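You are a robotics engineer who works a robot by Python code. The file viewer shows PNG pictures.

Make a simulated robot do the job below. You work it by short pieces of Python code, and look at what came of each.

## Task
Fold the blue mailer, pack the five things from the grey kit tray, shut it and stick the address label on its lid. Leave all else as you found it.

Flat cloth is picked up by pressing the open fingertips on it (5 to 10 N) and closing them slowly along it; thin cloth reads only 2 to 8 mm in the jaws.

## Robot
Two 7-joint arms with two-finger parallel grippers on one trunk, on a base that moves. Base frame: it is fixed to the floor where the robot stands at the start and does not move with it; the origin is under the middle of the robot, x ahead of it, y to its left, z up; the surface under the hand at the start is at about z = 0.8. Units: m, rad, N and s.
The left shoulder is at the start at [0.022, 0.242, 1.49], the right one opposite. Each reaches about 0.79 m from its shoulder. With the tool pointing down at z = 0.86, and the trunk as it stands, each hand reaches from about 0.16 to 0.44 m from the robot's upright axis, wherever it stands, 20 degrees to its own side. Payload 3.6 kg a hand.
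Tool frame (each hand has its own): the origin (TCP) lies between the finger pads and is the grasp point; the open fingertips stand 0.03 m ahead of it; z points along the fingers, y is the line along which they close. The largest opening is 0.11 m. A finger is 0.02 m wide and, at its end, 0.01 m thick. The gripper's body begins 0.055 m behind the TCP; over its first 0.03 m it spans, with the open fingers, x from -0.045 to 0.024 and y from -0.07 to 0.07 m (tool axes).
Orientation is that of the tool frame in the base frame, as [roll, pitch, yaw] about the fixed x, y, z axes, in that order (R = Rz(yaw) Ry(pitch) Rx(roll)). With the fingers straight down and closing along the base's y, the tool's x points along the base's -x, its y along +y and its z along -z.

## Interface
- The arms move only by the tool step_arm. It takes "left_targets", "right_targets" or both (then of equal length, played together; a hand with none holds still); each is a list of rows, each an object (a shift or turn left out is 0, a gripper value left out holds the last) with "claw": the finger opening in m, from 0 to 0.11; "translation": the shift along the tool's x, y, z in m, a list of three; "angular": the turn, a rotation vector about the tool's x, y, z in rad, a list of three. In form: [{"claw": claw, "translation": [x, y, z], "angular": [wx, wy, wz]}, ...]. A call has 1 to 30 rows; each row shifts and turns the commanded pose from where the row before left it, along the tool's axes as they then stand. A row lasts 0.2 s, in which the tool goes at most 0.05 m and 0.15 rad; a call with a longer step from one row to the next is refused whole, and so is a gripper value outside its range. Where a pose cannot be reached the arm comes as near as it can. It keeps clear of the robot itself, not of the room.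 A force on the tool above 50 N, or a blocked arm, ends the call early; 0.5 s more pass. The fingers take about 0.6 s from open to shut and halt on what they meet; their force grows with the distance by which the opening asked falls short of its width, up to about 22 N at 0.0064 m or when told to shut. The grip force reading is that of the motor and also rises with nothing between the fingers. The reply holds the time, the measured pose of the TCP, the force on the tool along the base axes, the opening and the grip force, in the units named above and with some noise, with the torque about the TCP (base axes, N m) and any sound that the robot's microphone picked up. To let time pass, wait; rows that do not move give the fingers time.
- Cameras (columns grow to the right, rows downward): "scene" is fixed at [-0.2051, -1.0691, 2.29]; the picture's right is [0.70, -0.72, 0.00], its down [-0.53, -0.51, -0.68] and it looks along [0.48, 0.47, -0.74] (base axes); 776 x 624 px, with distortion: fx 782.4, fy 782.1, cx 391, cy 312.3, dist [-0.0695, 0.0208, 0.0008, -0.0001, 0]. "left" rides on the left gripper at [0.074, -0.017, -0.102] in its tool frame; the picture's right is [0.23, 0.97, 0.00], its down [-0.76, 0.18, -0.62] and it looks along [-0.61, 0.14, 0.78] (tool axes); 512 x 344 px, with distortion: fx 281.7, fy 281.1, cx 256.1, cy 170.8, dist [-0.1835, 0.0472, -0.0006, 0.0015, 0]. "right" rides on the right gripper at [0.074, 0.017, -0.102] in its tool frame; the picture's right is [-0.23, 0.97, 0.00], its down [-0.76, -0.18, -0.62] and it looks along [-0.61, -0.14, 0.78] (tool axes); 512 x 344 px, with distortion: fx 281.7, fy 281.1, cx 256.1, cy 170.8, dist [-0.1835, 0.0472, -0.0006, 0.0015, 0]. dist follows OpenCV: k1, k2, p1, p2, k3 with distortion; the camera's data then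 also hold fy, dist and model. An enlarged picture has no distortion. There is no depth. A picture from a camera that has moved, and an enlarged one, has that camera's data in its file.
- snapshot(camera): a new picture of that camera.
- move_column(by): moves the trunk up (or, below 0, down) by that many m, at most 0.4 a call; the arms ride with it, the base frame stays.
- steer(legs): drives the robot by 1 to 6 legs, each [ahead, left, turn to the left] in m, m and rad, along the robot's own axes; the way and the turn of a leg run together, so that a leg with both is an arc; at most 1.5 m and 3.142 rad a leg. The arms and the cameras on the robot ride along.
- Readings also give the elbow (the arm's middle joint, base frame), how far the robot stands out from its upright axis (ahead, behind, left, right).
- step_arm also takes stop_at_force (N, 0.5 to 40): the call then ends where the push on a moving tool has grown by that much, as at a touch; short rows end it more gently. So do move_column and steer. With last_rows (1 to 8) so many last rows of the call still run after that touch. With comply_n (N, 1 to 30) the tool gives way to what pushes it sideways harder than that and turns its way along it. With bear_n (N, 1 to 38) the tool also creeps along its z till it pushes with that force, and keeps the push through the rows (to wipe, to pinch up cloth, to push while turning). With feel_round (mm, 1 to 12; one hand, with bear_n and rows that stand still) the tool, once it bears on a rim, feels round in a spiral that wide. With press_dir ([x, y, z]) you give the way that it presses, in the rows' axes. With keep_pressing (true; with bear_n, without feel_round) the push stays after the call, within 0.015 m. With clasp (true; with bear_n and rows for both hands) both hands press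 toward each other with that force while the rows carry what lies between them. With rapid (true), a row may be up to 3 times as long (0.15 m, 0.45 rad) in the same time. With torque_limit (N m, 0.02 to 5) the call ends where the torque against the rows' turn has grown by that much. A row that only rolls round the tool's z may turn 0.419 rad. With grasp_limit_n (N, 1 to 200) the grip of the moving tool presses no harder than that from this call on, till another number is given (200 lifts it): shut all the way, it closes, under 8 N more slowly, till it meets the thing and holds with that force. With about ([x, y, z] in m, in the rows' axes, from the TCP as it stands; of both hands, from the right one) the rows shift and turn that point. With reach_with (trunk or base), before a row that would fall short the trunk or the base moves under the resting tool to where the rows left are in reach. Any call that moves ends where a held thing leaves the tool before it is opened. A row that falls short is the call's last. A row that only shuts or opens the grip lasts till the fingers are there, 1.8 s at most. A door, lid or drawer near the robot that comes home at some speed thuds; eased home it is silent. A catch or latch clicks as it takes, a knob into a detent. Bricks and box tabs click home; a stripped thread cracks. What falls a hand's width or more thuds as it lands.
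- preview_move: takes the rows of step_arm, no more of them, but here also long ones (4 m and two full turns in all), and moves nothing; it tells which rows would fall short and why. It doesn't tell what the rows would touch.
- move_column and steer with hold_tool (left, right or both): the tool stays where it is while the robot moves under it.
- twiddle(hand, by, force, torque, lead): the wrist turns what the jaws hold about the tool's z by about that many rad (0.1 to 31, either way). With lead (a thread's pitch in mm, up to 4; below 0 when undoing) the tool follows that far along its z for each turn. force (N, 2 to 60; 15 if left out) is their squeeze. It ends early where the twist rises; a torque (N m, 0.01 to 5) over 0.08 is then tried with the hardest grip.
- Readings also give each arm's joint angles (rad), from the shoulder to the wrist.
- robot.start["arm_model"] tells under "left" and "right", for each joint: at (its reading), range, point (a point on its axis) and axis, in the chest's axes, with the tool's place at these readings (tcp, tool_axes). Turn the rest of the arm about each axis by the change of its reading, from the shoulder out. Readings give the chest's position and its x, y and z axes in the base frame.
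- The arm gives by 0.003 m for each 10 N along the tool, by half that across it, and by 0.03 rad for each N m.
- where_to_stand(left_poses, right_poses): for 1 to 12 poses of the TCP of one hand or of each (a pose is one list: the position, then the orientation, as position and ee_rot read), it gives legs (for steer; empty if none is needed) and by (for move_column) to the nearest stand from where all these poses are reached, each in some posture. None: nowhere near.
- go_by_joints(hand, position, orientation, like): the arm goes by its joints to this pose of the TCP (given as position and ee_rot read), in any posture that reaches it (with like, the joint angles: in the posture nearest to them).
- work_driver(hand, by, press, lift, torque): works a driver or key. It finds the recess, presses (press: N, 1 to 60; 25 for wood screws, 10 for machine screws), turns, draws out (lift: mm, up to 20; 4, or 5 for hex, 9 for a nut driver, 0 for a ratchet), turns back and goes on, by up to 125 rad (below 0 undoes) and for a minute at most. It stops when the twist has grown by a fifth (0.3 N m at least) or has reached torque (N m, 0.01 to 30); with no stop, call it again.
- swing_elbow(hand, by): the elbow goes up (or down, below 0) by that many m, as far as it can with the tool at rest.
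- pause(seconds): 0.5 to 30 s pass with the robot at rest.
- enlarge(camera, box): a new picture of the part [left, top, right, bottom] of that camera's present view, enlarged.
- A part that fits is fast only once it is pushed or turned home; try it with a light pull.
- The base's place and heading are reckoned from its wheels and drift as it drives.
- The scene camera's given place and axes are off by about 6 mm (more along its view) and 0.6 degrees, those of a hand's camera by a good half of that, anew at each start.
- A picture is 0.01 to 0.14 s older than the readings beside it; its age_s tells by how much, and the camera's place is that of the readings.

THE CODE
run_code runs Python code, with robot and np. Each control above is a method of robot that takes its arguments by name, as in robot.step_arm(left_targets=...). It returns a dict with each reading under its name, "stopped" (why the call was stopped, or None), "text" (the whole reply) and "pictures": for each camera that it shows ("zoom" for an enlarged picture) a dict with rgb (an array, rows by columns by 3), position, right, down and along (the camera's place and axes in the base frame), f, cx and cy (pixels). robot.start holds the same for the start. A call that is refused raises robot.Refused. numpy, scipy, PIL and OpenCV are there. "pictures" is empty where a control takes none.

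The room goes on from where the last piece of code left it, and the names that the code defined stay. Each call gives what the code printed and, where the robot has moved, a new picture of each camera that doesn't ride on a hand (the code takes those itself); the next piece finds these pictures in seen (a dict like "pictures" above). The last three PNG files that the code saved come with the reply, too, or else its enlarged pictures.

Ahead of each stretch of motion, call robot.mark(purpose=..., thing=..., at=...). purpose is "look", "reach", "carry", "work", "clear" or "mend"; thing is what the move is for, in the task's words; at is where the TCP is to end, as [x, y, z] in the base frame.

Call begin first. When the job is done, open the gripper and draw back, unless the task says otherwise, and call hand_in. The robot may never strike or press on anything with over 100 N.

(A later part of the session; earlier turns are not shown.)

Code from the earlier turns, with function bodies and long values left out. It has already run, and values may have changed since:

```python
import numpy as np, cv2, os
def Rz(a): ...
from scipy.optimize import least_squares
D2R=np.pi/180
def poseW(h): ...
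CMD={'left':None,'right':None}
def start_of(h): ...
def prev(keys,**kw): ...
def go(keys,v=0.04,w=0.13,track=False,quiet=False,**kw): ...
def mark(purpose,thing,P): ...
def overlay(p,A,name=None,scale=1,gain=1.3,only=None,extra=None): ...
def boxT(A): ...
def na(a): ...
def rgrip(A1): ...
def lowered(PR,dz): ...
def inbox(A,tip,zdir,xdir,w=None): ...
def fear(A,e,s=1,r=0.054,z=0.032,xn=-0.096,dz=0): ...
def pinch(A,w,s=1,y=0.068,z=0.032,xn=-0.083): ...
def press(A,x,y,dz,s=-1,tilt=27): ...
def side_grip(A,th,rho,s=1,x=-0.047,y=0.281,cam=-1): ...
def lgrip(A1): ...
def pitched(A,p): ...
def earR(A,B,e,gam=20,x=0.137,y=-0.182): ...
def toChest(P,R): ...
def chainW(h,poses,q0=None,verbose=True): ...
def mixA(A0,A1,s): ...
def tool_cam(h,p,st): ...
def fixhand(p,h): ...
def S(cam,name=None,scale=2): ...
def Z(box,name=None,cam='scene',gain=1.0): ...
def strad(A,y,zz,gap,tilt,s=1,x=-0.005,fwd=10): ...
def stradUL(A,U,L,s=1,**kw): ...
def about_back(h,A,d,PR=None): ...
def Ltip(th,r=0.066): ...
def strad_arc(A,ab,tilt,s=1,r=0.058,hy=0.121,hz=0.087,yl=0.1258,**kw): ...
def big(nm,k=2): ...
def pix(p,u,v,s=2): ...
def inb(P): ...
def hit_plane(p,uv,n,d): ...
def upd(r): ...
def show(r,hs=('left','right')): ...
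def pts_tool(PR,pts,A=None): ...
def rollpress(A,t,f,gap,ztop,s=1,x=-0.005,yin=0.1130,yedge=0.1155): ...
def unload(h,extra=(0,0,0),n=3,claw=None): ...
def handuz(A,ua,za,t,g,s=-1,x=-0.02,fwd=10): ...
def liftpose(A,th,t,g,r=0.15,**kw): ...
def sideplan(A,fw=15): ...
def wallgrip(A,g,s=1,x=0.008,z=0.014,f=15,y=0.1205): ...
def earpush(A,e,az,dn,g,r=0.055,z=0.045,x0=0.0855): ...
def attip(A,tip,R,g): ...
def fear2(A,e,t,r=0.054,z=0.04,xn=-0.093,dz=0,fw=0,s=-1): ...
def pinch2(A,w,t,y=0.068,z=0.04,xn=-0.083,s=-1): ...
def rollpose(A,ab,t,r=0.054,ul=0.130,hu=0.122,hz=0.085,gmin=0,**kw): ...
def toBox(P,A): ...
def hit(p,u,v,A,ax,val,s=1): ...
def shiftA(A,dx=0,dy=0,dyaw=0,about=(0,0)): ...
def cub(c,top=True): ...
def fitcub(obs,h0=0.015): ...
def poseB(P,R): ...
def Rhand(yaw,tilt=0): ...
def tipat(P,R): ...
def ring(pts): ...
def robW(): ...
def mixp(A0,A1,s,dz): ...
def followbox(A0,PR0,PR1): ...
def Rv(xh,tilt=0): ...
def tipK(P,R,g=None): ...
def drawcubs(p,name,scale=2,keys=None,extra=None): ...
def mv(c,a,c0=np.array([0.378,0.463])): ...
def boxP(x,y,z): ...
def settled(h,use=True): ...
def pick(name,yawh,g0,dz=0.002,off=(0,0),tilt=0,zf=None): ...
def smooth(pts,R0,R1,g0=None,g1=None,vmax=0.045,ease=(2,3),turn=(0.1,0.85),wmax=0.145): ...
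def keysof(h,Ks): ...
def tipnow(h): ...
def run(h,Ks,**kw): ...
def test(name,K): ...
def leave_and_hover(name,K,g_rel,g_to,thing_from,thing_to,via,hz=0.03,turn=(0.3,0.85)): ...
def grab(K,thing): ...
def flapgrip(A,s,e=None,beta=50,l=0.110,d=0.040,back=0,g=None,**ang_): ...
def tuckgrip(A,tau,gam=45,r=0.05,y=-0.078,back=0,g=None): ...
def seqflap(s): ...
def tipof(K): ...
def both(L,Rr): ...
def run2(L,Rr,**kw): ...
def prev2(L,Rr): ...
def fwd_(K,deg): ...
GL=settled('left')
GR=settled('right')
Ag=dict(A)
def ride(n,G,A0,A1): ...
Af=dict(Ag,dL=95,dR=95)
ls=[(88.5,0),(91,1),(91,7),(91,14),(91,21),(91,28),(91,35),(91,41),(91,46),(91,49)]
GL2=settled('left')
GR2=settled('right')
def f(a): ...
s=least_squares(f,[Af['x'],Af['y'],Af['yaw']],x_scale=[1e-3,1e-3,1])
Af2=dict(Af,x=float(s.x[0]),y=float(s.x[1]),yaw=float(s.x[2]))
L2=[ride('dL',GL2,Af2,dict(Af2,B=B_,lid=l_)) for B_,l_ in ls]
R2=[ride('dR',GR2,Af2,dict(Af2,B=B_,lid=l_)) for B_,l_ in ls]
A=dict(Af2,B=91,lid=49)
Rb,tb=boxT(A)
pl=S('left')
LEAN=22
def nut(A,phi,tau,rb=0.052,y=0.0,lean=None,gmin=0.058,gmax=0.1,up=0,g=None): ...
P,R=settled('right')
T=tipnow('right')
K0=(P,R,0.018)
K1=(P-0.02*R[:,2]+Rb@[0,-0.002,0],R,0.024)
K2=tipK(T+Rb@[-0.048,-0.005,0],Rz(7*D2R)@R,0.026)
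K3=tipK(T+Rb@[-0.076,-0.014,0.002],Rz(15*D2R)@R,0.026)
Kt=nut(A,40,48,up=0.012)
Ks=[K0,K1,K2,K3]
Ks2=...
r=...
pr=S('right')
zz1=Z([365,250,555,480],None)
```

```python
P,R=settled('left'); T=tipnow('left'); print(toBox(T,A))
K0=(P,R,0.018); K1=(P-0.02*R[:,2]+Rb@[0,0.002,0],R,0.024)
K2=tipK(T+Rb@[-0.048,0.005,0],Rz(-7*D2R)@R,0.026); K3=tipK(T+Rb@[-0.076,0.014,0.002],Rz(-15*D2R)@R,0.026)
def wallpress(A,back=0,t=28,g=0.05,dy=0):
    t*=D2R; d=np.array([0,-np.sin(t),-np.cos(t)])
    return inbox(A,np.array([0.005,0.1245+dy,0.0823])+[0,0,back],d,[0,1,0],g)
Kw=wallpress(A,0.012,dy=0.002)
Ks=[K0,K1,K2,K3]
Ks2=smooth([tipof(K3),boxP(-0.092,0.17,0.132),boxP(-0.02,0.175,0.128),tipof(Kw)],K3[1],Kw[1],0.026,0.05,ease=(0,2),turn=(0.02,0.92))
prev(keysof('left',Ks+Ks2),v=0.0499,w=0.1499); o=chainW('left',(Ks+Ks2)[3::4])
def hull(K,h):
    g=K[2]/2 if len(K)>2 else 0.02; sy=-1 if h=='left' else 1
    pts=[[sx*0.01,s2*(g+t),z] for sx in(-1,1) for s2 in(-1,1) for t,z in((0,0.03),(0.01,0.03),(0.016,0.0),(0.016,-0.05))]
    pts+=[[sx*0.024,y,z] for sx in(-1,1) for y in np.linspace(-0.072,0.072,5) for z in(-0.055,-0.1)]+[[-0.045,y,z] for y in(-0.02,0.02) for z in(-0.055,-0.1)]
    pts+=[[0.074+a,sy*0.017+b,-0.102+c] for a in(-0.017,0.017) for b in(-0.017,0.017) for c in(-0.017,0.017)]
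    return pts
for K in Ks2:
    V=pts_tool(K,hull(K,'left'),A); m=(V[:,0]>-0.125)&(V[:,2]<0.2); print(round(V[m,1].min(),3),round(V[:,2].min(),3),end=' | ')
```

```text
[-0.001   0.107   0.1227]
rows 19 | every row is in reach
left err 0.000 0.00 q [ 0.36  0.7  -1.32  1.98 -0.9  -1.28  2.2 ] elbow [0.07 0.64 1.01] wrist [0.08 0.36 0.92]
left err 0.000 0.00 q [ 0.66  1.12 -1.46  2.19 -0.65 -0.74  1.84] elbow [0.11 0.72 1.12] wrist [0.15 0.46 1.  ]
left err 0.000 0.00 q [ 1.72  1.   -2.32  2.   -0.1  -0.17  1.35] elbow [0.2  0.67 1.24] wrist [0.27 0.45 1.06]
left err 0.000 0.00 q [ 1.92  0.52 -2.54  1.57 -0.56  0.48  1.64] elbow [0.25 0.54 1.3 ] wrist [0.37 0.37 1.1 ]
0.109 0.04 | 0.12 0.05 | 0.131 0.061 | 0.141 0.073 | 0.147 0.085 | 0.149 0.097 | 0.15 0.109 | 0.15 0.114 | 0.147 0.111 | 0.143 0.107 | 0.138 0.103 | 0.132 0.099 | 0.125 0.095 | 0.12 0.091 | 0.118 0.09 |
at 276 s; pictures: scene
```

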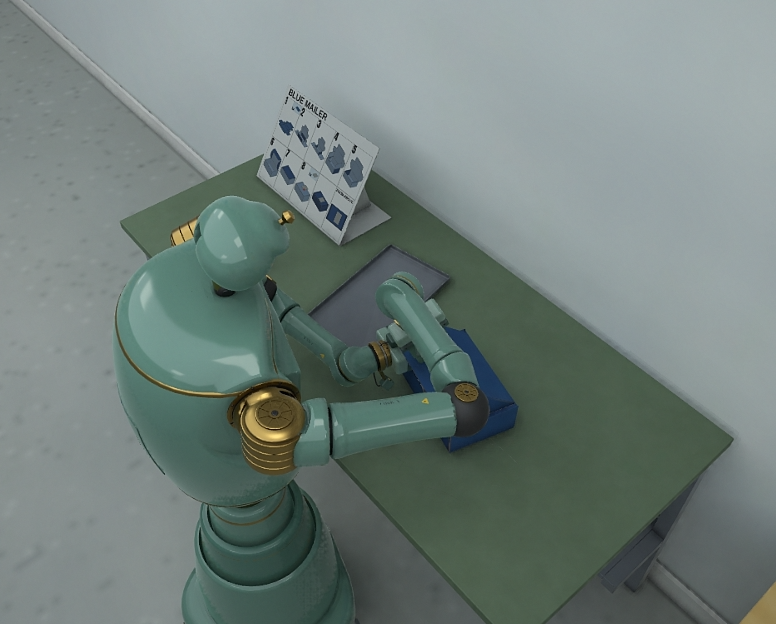

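```python
Km=inbox(A,[-0.045,0.185,0.115],[0.6,-0.18,-0.78],[-0.8,0.55,0],0.036)
Ka=smooth([tipof(K3),boxP(-0.088,0.172,0.125),tipof(Km)],K3[1],Km[1],0.026,0.036,ease=(0,0),turn=(0.0,1.0))
Kb_=smooth([tipof(Km),boxP(-0.01,0.165,0.11),tipof(Kw)],Km[1],Kw[1],0.036,0.05,ease=(0,1),turn=(0.0,0.95))
Ks2=Ka+Kb_
prev(keysof('left',Ks+Ks2),v=0.0499,w=0.1499); o=chainW('left',(Ks+Ks2)[2::2])
for K in Ks2:
    V=pts_tool(K,hull(K,'left'),A); m=(V[:,0]>-0.125)&(V[:,2]<0.2); print(round(V[m,1].min(),3),round(V[:,2].min(),3),end=' | ')
```

```text
rows 19 | every row is in reach
left err 0.000 0.00 q [ 0.36  0.55 -1.25  1.88 -0.82 -1.37  2.14] elbow [0.07 0.6  0.98] wrist [0.1  0.32 0.92]
left err 0.000 0.00 q [ 0.39  0.79 -1.32  2.1  -0.72 -1.23  2.02] elbow [0.08 0.66 1.03] wrist [0.09 0.38 0.95]
left err 0.000 0.00 q [ 0.53  0.95 -1.34  2.27 -0.27 -1.21  1.7 ] elbow [0.11 0.69 1.07] wrist [0.11 0.4  1.01]
left err 0.000 0.00 q [ 0.75  1.01 -1.37  2.3   0.27 -1.22  1.4 ] elbow [0.14 0.69 1.11] wrist [0.15 0.41 1.05]
left err 0.000 0.00 q [ 0.98  0.95 -1.39  2.19  0.81 -1.34  1.12] elbow [0.17 0.67 1.13] wrist [0.21 0.38 1.09]
left err 0.000 0.00 q [ 1.09  0.95 -1.42  2.04  1.08 -1.09  0.61] elbow [0.19 0.66 1.15] wrist [0.26 0.39 1.1 ]
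left err 0.000 0.00 q [ 1.17  0.88 -1.42  1.83  1.47 -1.04  0.08] elbow [0.2  0.64 1.15] wrist [0.31 0.38 1.1 ]
left err 0.000 0.00 q [ 1.19  0.75 -1.39  1.59  1.82 -1.18 -0.36] elbow [0.22 0.6  1.14] wrist [0.36 0.36 1.1 ]
left err 0.000 0.00 q [ 1.21  0.65 -1.38  1.43  1.96 -1.29 -0.52] elbow [0.23 0.57 1.14] wrist [0.39 0.34 1.09]
0.11 0.047 | 0.121 0.062 | 0.133 0.078 | 0.143 0.094 | 0.15 0.107 | 0.154 0.105 | 0.129 0.103 | 0.134 0.102 | 0.139 0.101 | 0.143 0.1 | 0.138 0.098 | 0.132 0.096 | 0.127 0.094 | 0.121 0.091 | 0.118 0.09 |
at 276 s; pictures: scene
```

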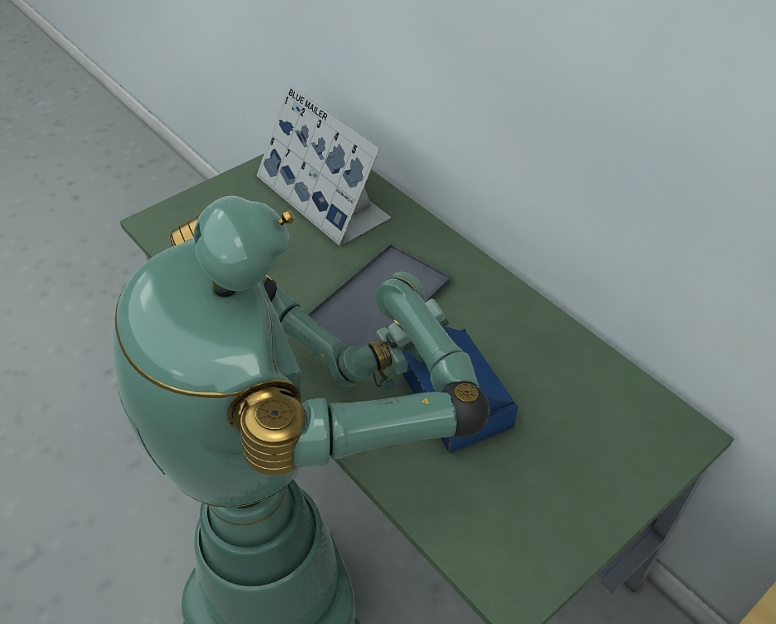

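```python
mark('clear','left dust flap of the mailer',K3[0]); r=run('left',Ks,track=True,quiet=True)
if not r['stopped'] and 'out of reach' not in r['text']:
    mark('reach','left wall of the mailer',Kw[0]); r=run('left',Ks2)
show(r,['right'])
print(settled('left')[0]-Kw[0])
A.update(dL=89)
pl=S('left'); overlay(pl,A,'l.png',scale=2,gain=1.6)
pr=S('right'); overlay(pr,A,'r.png',scale=2)
zz1=Z([365,250,555,480],None); overlay(zz1,A,'o2.png',gain=1.6,scale=1.5)
```

```text
t 281.2 stopped: None
  left p [0.3629 0.2515 0.9171] z [-0.14 -0.45 -0.88] F [-0.3  0.2 -0.1] T [-0.03  0.01  0.  ] gap 0.0495 g 0.1 q [ 1.21  0.64 -1.4   1.4   1.99 -1.29 -0.55]
t 281.2 stopped: None
  right p [0.2446 0.1411 1.0328] z [ 0.36 -0.1  -0.93] F [-0.6  0.  -0.6] T [ 0.03  0.03 -0.05] gap 0.0577 g 0.0 q [ 1.54  0.25 -1.59  1.88  1.69 -1.92  0.65]
[ 0.0012  0.0015 -0.0058]
at 281 s; pictures: scene, l.png, r.png, o2.png
```

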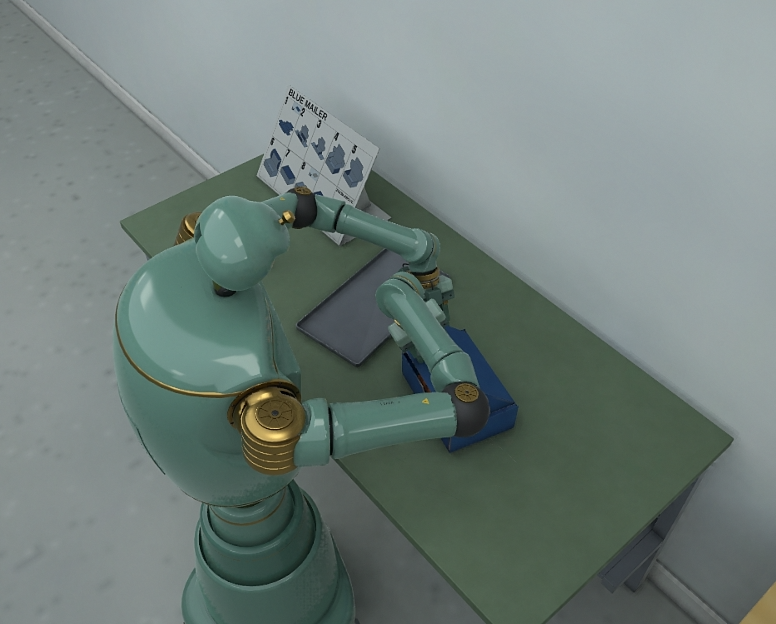

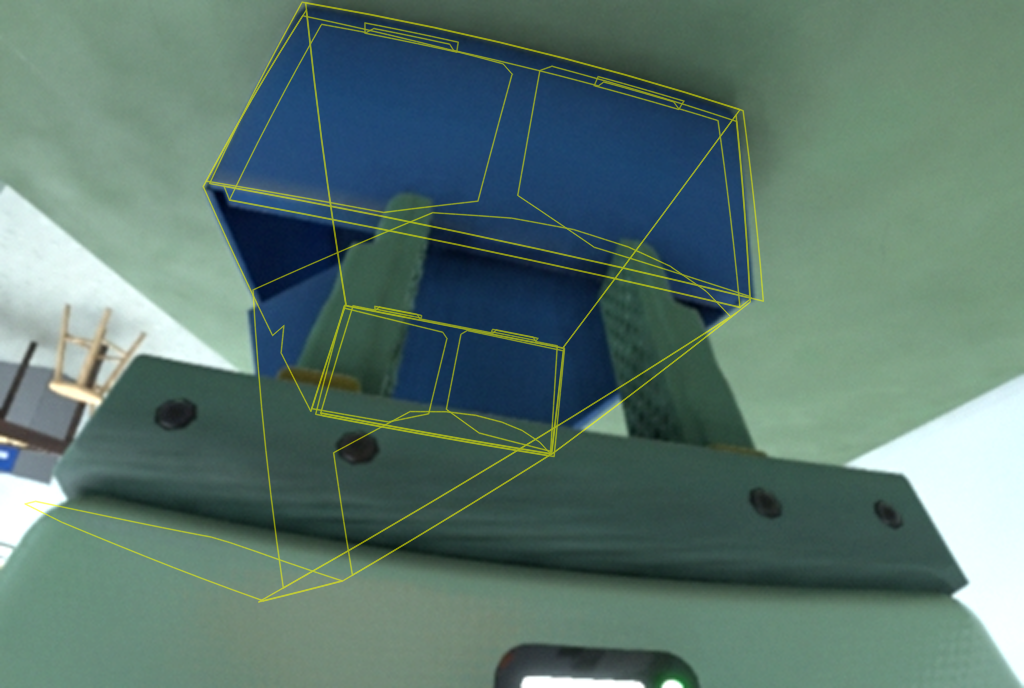

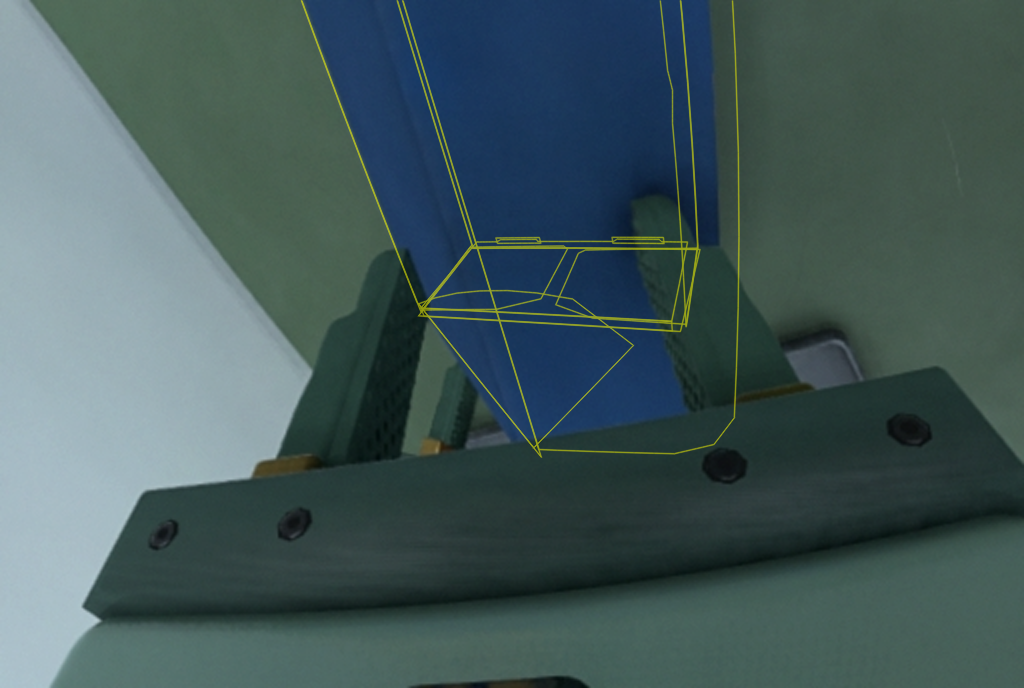

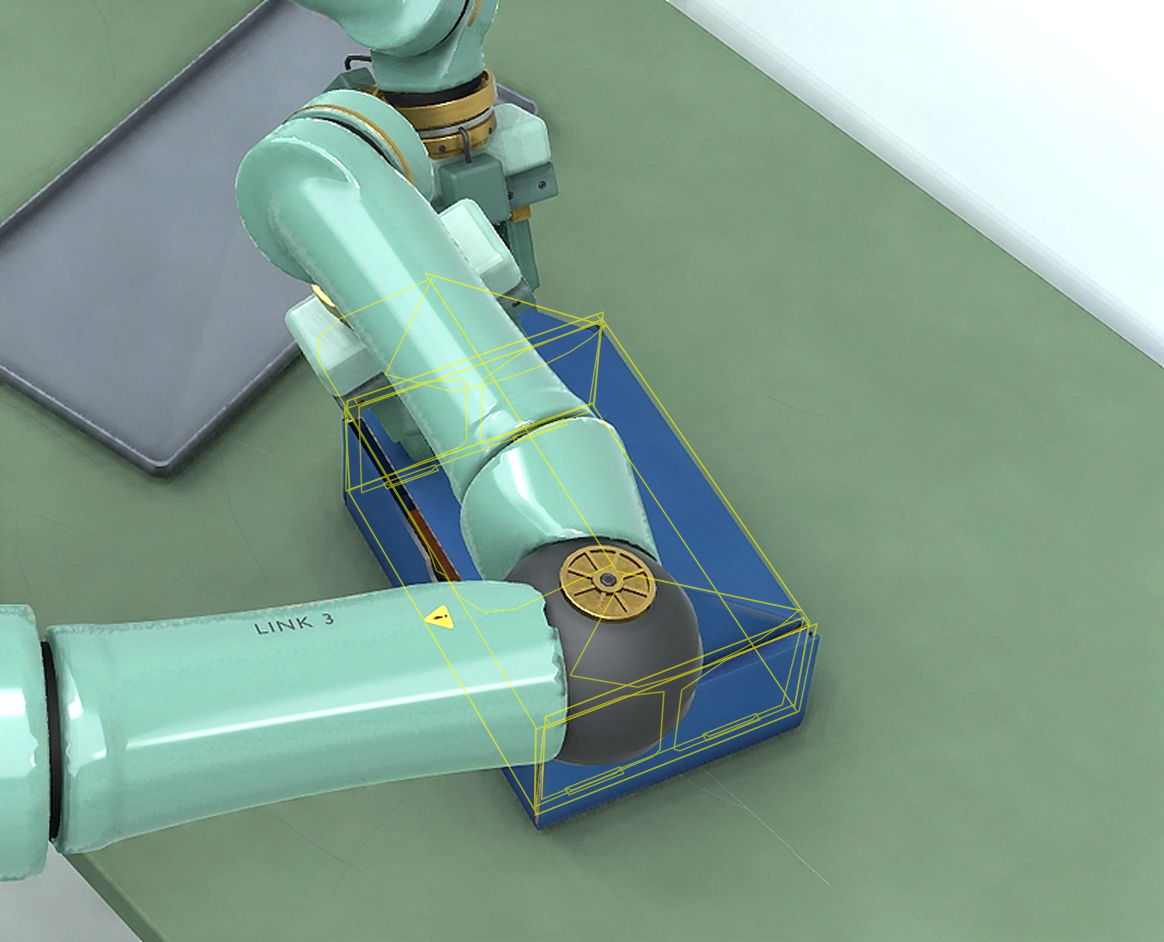

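```python
z4=Z([90,0,200,115],'z4.png',cam='left',gain=2.0); big('z4.png')
z5=Z([300,40,400,170],'z5.png',cam='left',gain=2.0); big('z5.png')
print(toBox(tipnow('left'),A))
```

```text
[0.0053 0.1282 0.0886]
at 281 s; pictures: z4.png, z5.png
```

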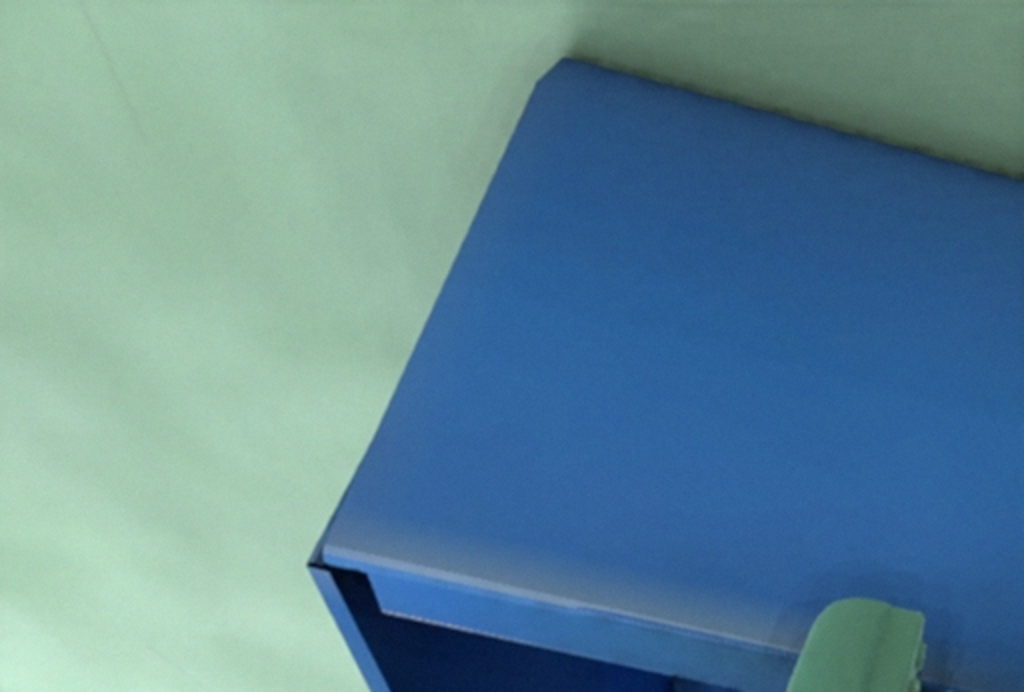

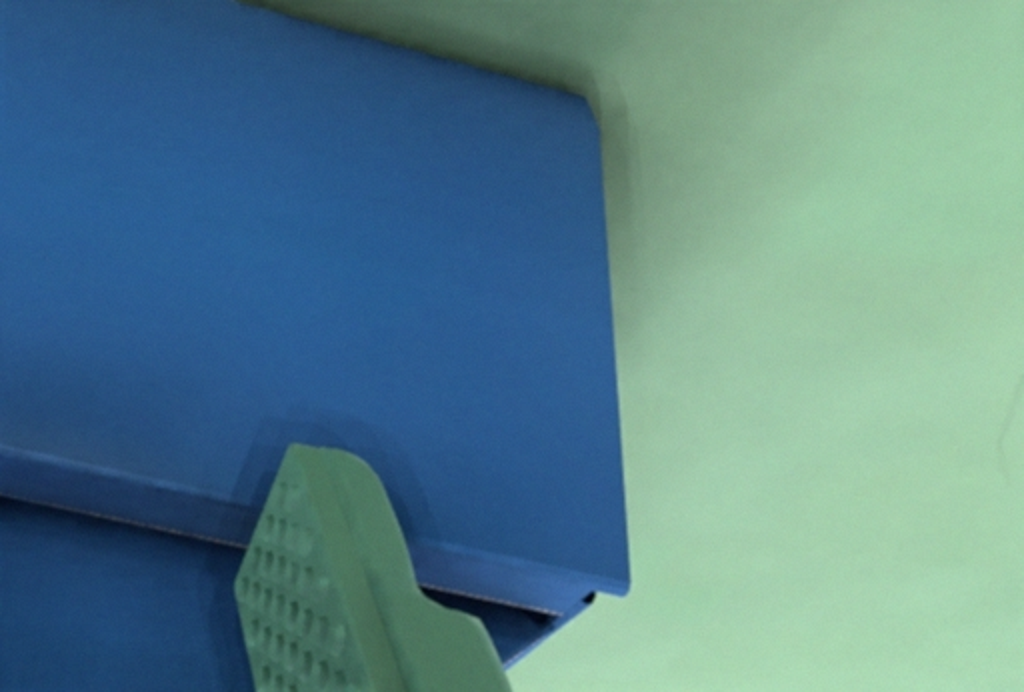

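```python
print('bottom',hit(z4,566,58,A,2,-0.002,2),hit(z5,586,96,A,2,-0.002,2))
print('top outer',hit(z4,324,546,A,2,0.081,2),hit(z5,630,582,A,2,0.081,2))
print('top inner',hit(z4,381,611,A,2,0.0825,2),hit(z5,563,613,A,2,0.0825,2))
print('front wall corner',hit(z4,309,564,A,2,0.0815,2))
print('finger edge',hit(z5,294,444,A,2,0.0886-0.0042,2),hit(z5,235,583,A,2,0.0886+0.0042,2),pts_tool(start_of('left'),[[0.009,0.025,0.03],[-0.009,0.025,0.03]],A))
```

```text
bottom [-0.0817  0.12   -0.002 ] [ 0.0798  0.12   -0.002 ]
top outer [-0.0838  0.1207  0.081 ] [0.0813 0.1209 0.081 ]
top inner [-0.0797  0.1128  0.0825] [0.0769 0.113  0.0825]
front wall corner [-0.0862  0.1175  0.0815]
finger edge [0.0307 0.1377 0.0844] [0.0305 0.1209 0.0928] [[0.0302 0.1362 0.0839]
 [0.0304 0.1203 0.0924]]
at 281 s; pictures: none, as the robot has not moved
```

```python
A=shiftA(A,-0.001,-0.004); Rb,tb=boxT(A)
settled('left'); Kw=wallpress(A,0.002,dy=0.0005)
mark('work','left wall of the mailer',Kw[0])
r=go([{'left':Kw,'n':2}],quiet=True)
P,R=poseW('left')
r=upd(robot.step_arm(left_targets=[{}]*5,bear_n=12,press_dir=(R.T@np.array([0,0,-1.])).tolist(),keep_pressing=True)); show(r)
P,R=poseW('left'); print(toBox(P+0.03*R[:,2],A))
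pl=S('left'); overlay(pl,dict(A,lid=46),'l.png',scale=2,gain=1.6)
```

```text
t 283.3 stopped: None
  left p [0.3608 0.2458 0.9115] z [-0.13 -0.46 -0.88] F [-0.7  0.8 13.6] T [-0.12  0.26 -0.05] gap 0.0493 g 0.0 q [ 1.21  0.63 -1.42  1.4   1.96 -1.24 -0.56]
  right p [0.2438 0.1414 1.0329] z [ 0.36 -0.1  -0.93] F [ 0.1  0.3 -0.4] T [0.01 0.   0.02] gap 0.0577 g 0.1 q [ 1.54  0.25 -1.59  1.88  1.68 -1.92  0.65]
[0.0067 0.1254 0.0831]
at 283 s; pictures: scene, l.png
```

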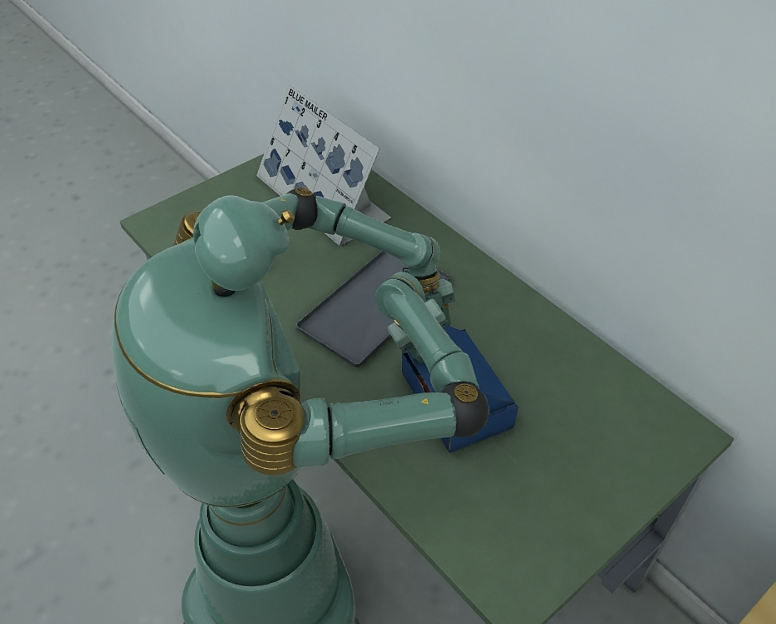

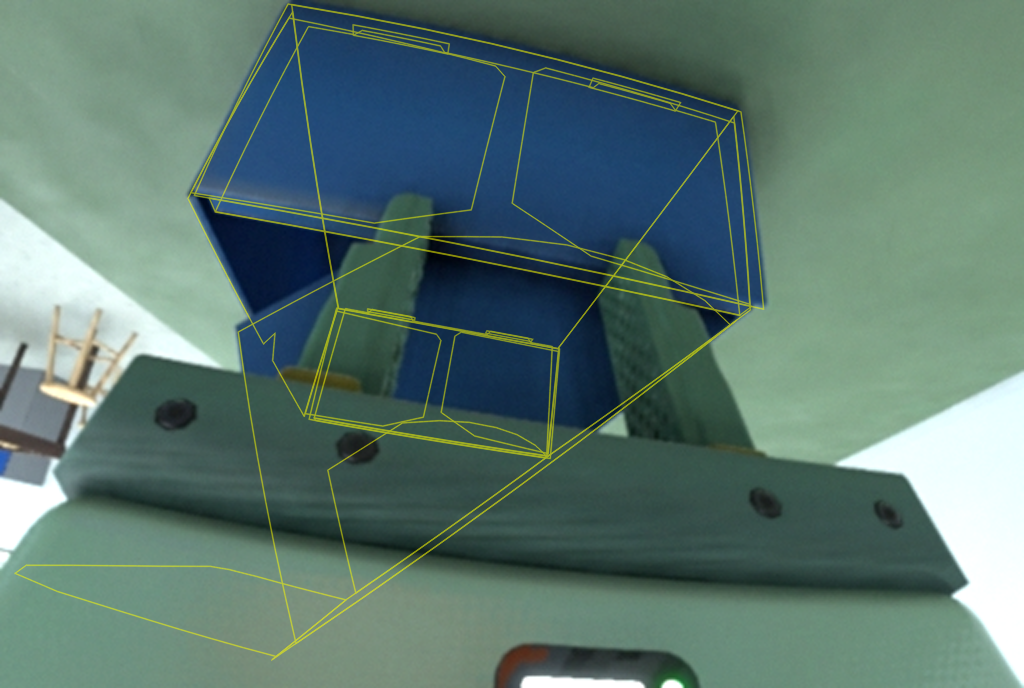

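```python
A.update(lid=46)
settled('right'); print(toBox(tipnow('right'),A))
pl_=[(43,53),(42,61),(41,69),(39.5,77),(38,85),(36,93),(34,100),(32,105),(30,109)]
Ks=[nut(A,p_,t_,rb=float(np.interp(t_,[53,109],[0.057,0.054])),y=0.006) for p_,t_ in pl_]
for K in Ks: print(round(K[2],3),pts_tool(K,[[0,K[2]/2,0.03],[0,-K[2]/2,0.03]],A)[:,[0,2]].round(3).tolist())
prev(keysof('right',Ks),v=0.0499,w=0.1499)
mark('work','tuck flap of the mailer',Ks[-1][0])
r=run('right',Ks+[Ks[-1]]); show(r,['left'])
A.update(lid=59,tuck=109)
pl=S('left'); overlay(pl,A,'l.png',scale=2,gain=1.6)
pr=S('right'); overlay(pr,A,'r.png',scale=2,gain=1.6)
```

```text
[-0.0658  0.0063  0.2018]
0.058 [[-0.093, 0.183], [-0.039, 0.204]]
0.058 [[-0.092, 0.171], [-0.038, 0.192]]
0.06 [[-0.09, 0.16], [-0.035, 0.183]]
0.063 [[-0.088, 0.149], [-0.029, 0.173]]
0.065 [[-0.084, 0.139], [-0.024, 0.164]]
0.066 [[-0.08, 0.129], [-0.018, 0.154]]
0.066 [[-0.075, 0.121], [-0.013, 0.146]]
0.067 [[-0.072, 0.114], [-0.01, 0.139]]
0.067 [[-0.069, 0.108], [-0.007, 0.133]]
rows 9 | every row is in reach
t 285.8 stopped: None
  right p [0.2677 0.1332 0.9529] z [ 0.36 -0.09 -0.93] F [-2.6  0.5  3.3] T [0.   0.05 0.01] gap 0.0666 g 2.7 q [ 1.36  0.24 -1.62  1.72  1.42 -1.74  0.48]
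t 285.8 stopped: None
  left p [0.3608 0.246  0.9114] z [-0.13 -0.46 -0.88] F [ 0.7  1.2 11.3] T [-0.08  0.25 -0.04] gap 0.0493 g 0.0 q [ 1.21  0.63 -1.42  1.4   1.96 -1.24 -0.56]
at 286 s; pictures: scene, l.png, r.png
```

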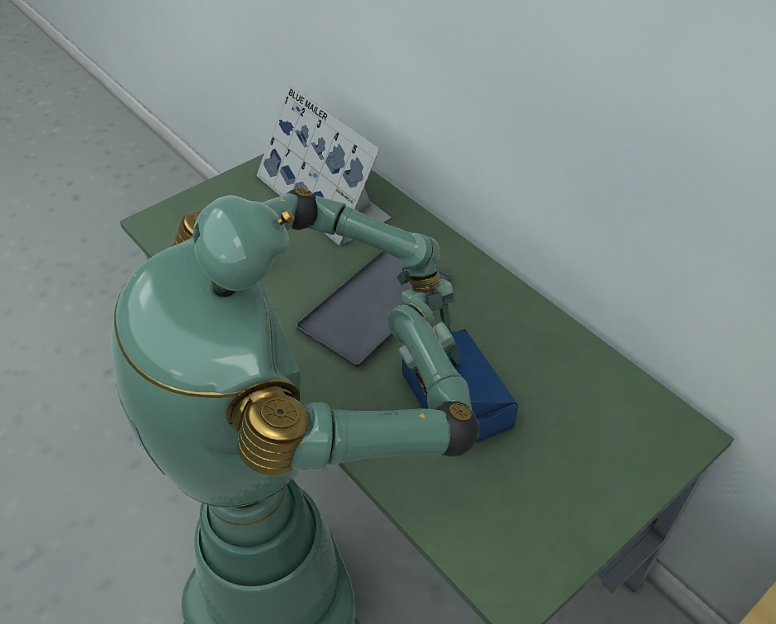

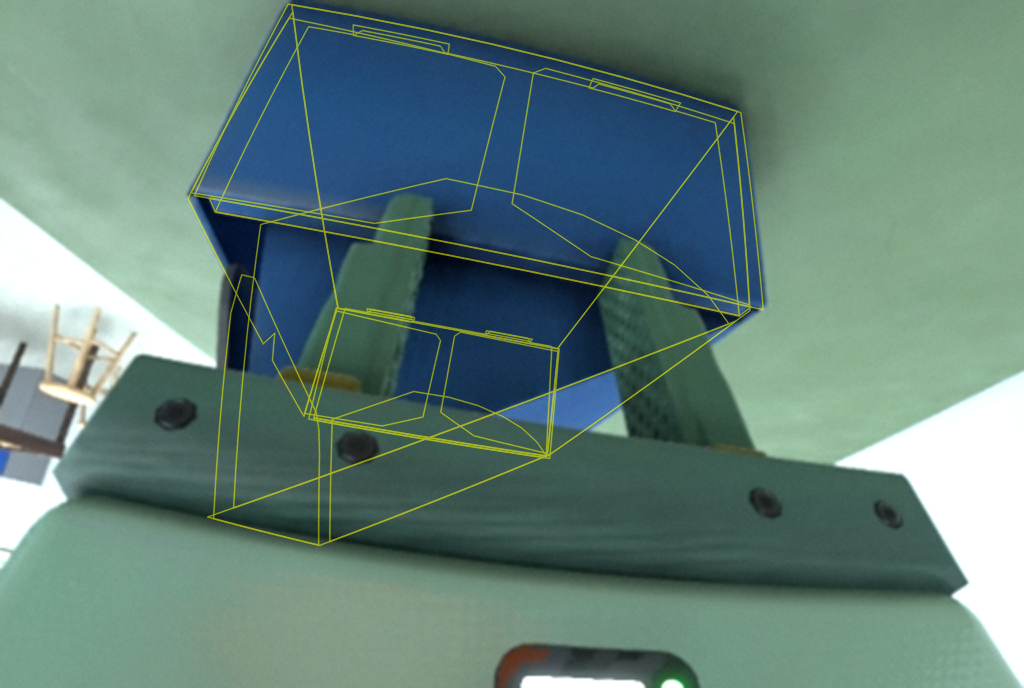

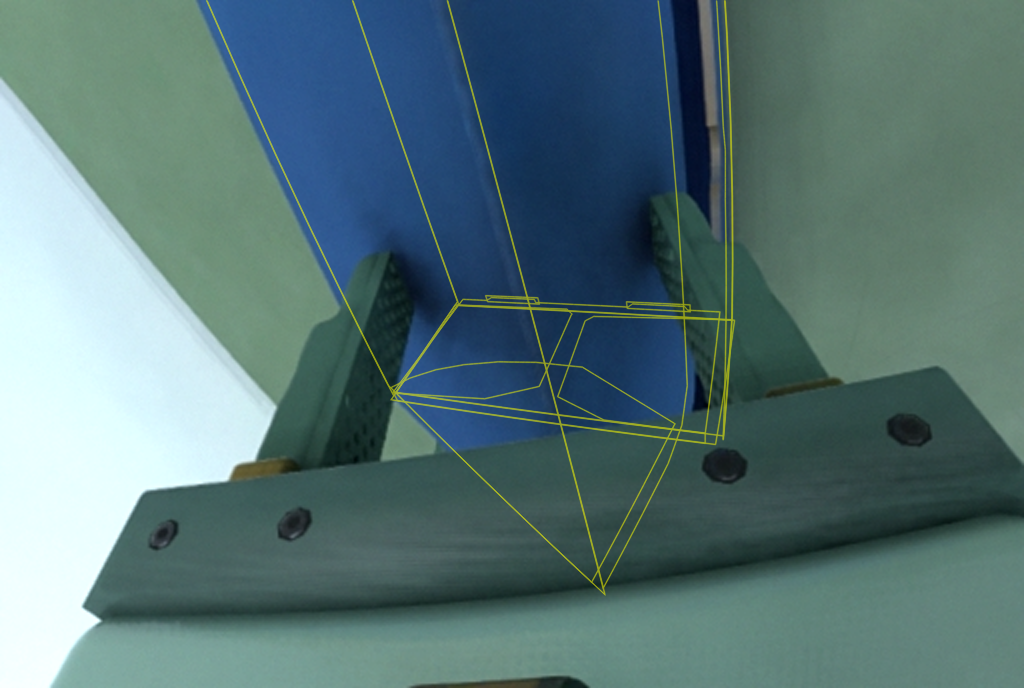

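```python
def lidpush(A,phi,lean,g,l=0.10,y=0.006):
    a=lean*D2R; ph=phi*D2R; H=np.array([0.0800,0.0812])
    pa=H+l*np.array([-np.cos(ph),np.sin(ph)])+0.0012*np.array([np.sin(ph),np.cos(ph)])
    m=pa-g/2*np.array([np.cos(a),np.sin(a)])
    return inbox(A,[m[0],y,m[1]],[np.sin(a),0,-np.cos(a)],[0,-1,0],g)
settled('right'); CMD['right']=Ks[-1][:2]
Ks=[nut(A,p_,t_,rb=0.054,y=0.006) for p_,t_ in ((27.5,109.5),(25,109),(23,108))]
for K in Ks: print(round(K[2],3),pts_tool(K,[[0,K[2]/2,0.03],[0,-K[2]/2,0.03]],A)[:,[0,2]].round(3).tolist())
mark('work','tuck flap of the mailer',Ks[-1][0])
r=run('right',Ks+[Ks[-1]],track=True); show(r,['left'])
A.update(lid=66,tuck=108)
pl=S('left'); overlay(pl,A,'l.png',scale=2,gain=1.6)
pr=S('right','r.png')
```

```text
0.069 [[-0.07, 0.101], [-0.006, 0.127]]
0.072 [[-0.071, 0.095], [-0.004, 0.122]]
0.075 [[-0.072, 0.09], [-0.003, 0.118]]
t 287.2 stopped: None
  right p [0.2706 0.1336 0.9353] z [ 0.36 -0.1  -0.93] F [0.1 0.7 0.9] T [-0.   -0.05 -0.01] gap 0.075 g 3.9 q [ 1.33  0.23 -1.64  1.68  1.37 -1.72  0.45]
t 287.2 stopped: None
  left p [0.3608 0.246  0.9114] z [-0.13 -0.46 -0.88] F [ 0.9  2.4 12.1] T [-0.1   0.24  0.  ] gap 0.0493 g 0.1 q [ 1.21  0.63 -1.42  1.4   1.96 -1.24 -0.56]
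at 287 s; pictures: scene, l.png, r.png
```

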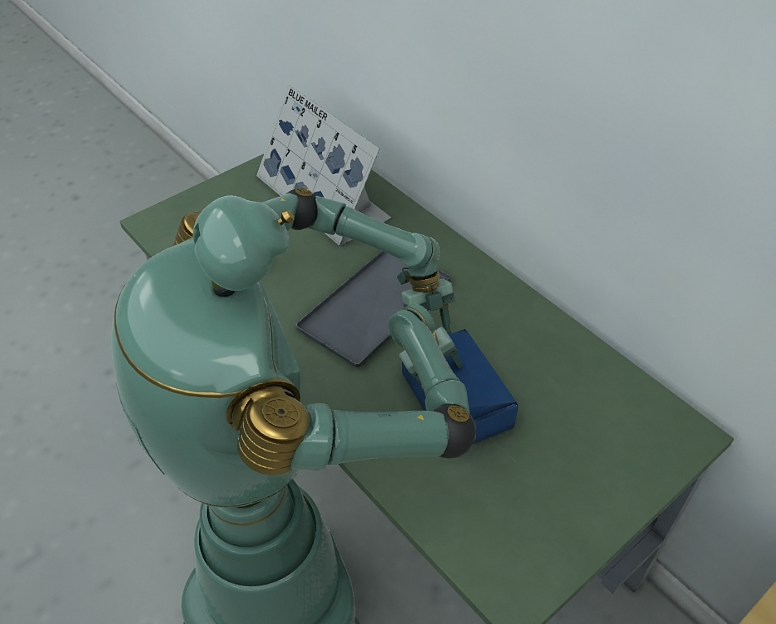

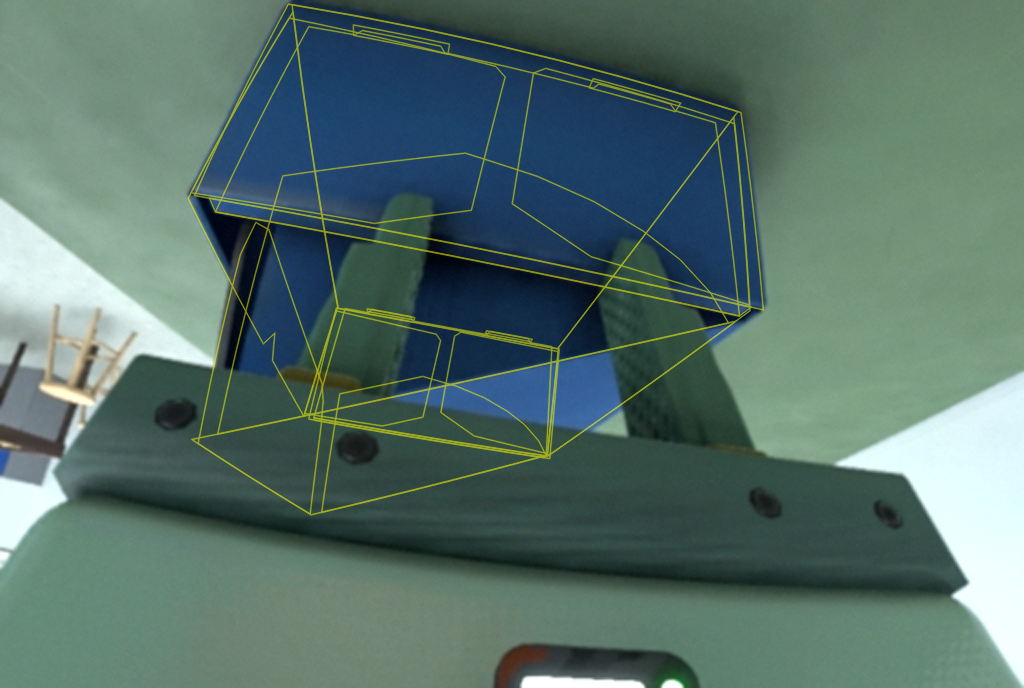

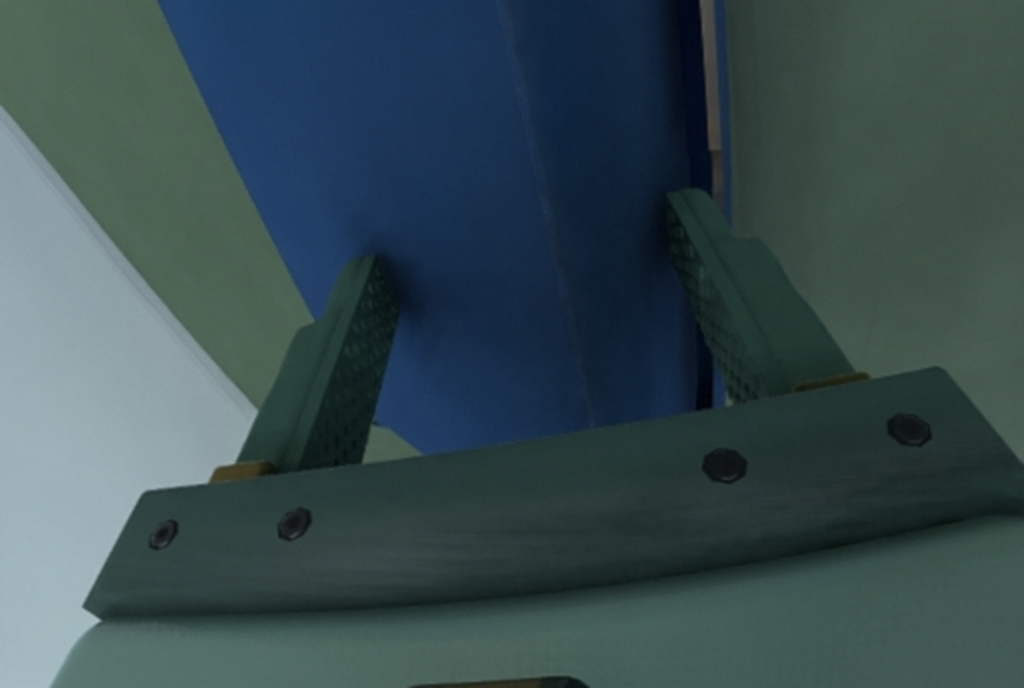

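```python
Ks=[lidpush(A,p_,ln,g,l=0.091) for p_,ln,g in ((23,16,0.080),(22.5,10,0.088),(20,8,0.093),(15,8,0.093),(10,8,0.093),(6,8,0.093),(4,8,0.093))]
for K in Ks: print(round(K[2],3),pts_tool(K,[[0,K[2]/2,0.03],[0,-K[2]/2,0.03]],A)[:,[0,2]].round(3).tolist())
Kend=lidpush(A,-3.5,8,0.093,l=0.091)
mark('work','lid of the mailer',lidpush(A,0,8,0.093,l=0.091)[0])
r=run('right',Ks+[Ks[-1]],track=True); show(r,['left'])
if not r['stopped']:
    r=go([{'right':Kend,'n':5}],stop_at_force=7)
P,R=poseW('right'); print(pts_tool((P,R),[[0,-0.0465,0.03]],A))
A.update(lid=89,tuck=91)
pl=S('left'); overlay(pl,A,'l.png',scale=2,gain=1.6)
pr=S('right','r.png')
```

```text
0.08 [[-0.08, 0.096], [-0.003, 0.118]]
0.088 [[-0.09, 0.102], [-0.004, 0.117]]
0.093 [[-0.097, 0.101], [-0.005, 0.113]]
0.093 [[-0.1, 0.093], [-0.008, 0.106]]
0.093 [[-0.102, 0.085], [-0.009, 0.098]]
0.093 [[-0.102, 0.079], [-0.01, 0.092]]
0.093 [[-0.103, 0.076], [-0.011, 0.089]]
t 288.9 stopped: None
  right p [0.2587 0.1348 0.9166] z [ 0.14 -0.03 -0.99] F [2.2 1.1 3.9] T [-0.   -0.18  0.14] gap 0.0929 g 0.7 q [ 1.31  0.21 -1.6   1.55  1.6  -1.71  0.3 ]
t 288.9 stopped: None
  left p [0.3608 0.246  0.9114] z [-0.13 -0.46 -0.88] F [-0.3  1.4 11.3] T [-0.14  0.22  0.  ] gap 0.0493 g 0.0 q [ 1.21  0.63 -1.42  1.4   1.96 -1.24 -0.56]
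t 290.3 stopped: None
  right p [0.2593 0.1367 0.9062] z [ 0.14 -0.03 -0.99] F [-1.6 -1.1  7.4] T [-0.11 -0.3  -0.04] gap 0.0925 g 0.0 q [ 1.29  0.2  -1.6   1.53  1.57 -1.69  0.29]
[[-0.011   0.0075  0.0814]]
at 290 s; pictures: scene, l.png, r.png
```

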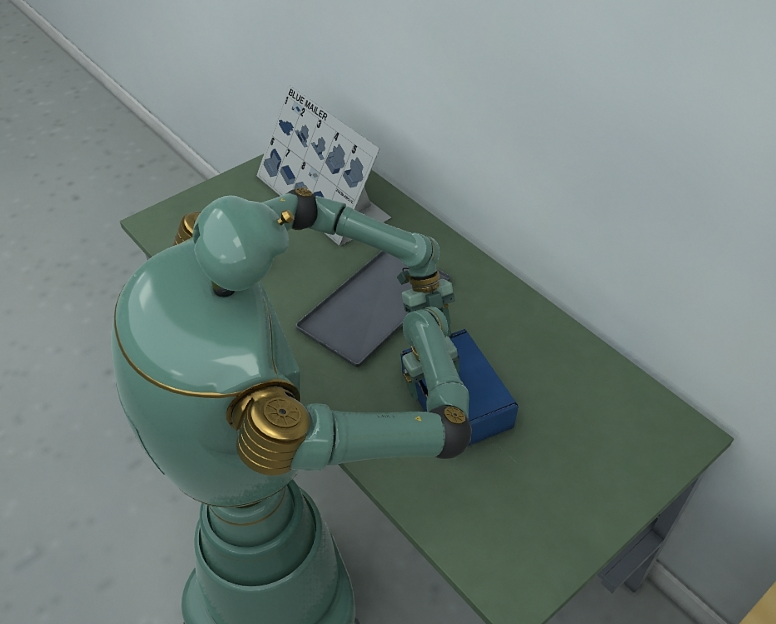

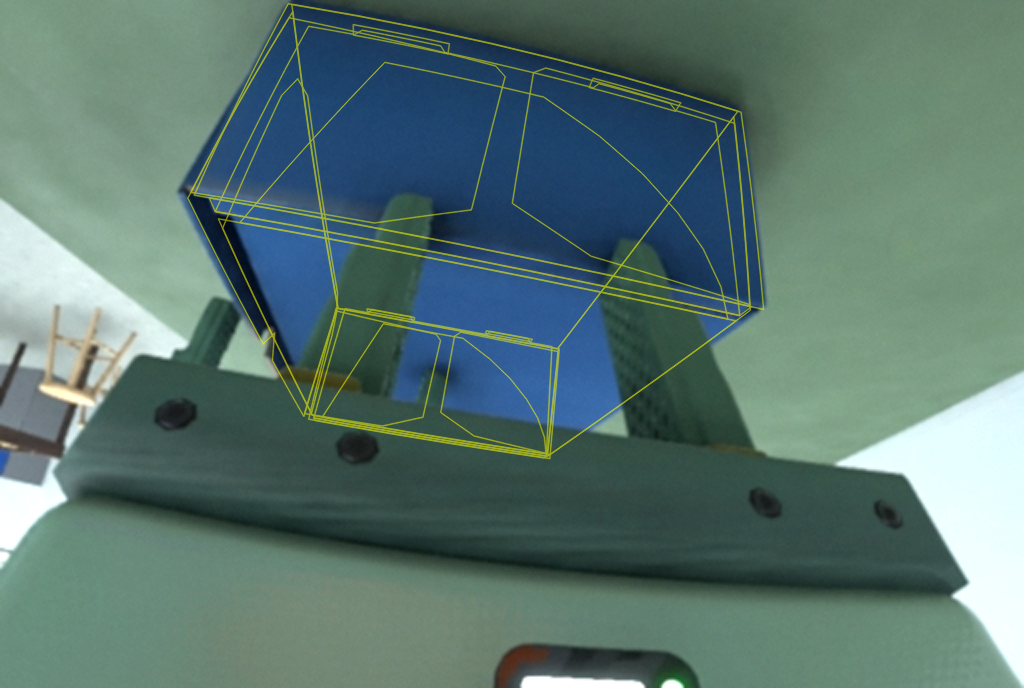

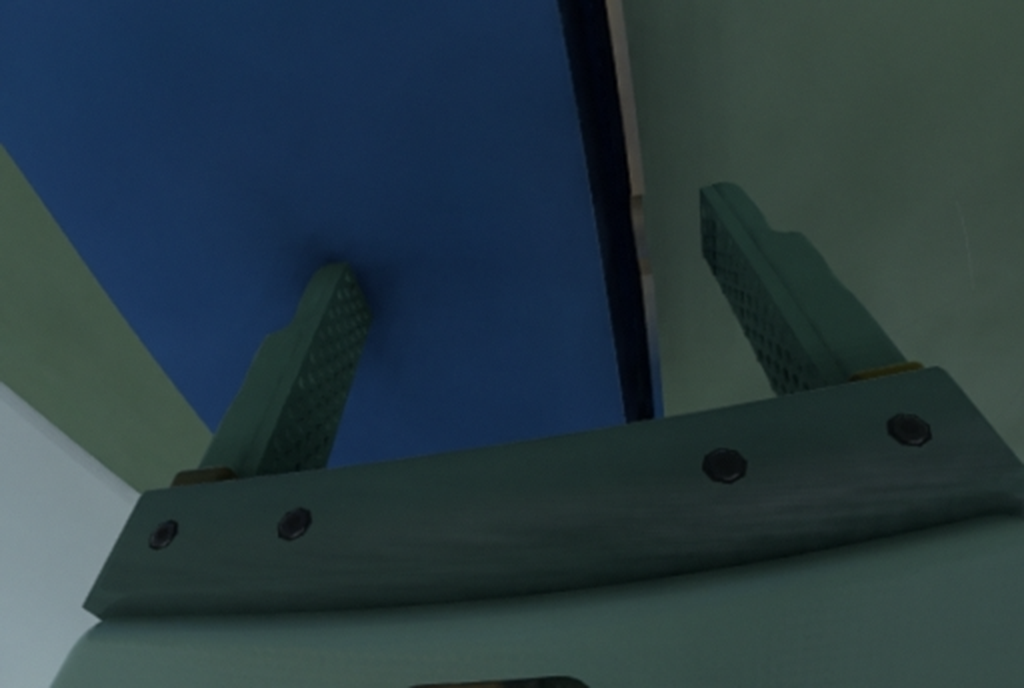

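```python
P,R=poseW('right')
mark('work','lid of the mailer',P)
r=upd(robot.step_arm(right_targets=[{}]*4,bear_n=11,press_dir=(R.T@np.array([0,0,-1.])).tolist())); show(r)
P,R=poseW('right'); print(pts_tool((P,R),[[0,-0.0465,0.03]],A))
z4=Z([85,85,175,165],'z4.png',cam='left',gain=2.0); big('z4.png')
zd=Z([190,205,280,285],'zd.png',gain=1.3); big('zd.png')
```

```text
t 291.3 stopped: None
  left p [0.3607 0.2458 0.9114] z [-0.13 -0.46 -0.88] F [ 2.5  0.6 11.7] T [-0.07  0.2   0.02] gap 0.0493 g 0.2 q [ 1.21  0.63 -1.42  1.39  1.96 -1.24 -0.56]
  right p [0.2585 0.1363 0.9061] z [ 0.15 -0.04 -0.99] F [-1.3 -1.7  9.7] T [-0.18 -0.45 -0.09] gap 0.0925 g 0.1 q [ 1.29  0.2  -1.61  1.53  1.56 -1.69  0.3 ]
[[-0.0114  0.0067  0.0817]]
at 291 s; pictures: scene, z4.png, zd.png
```

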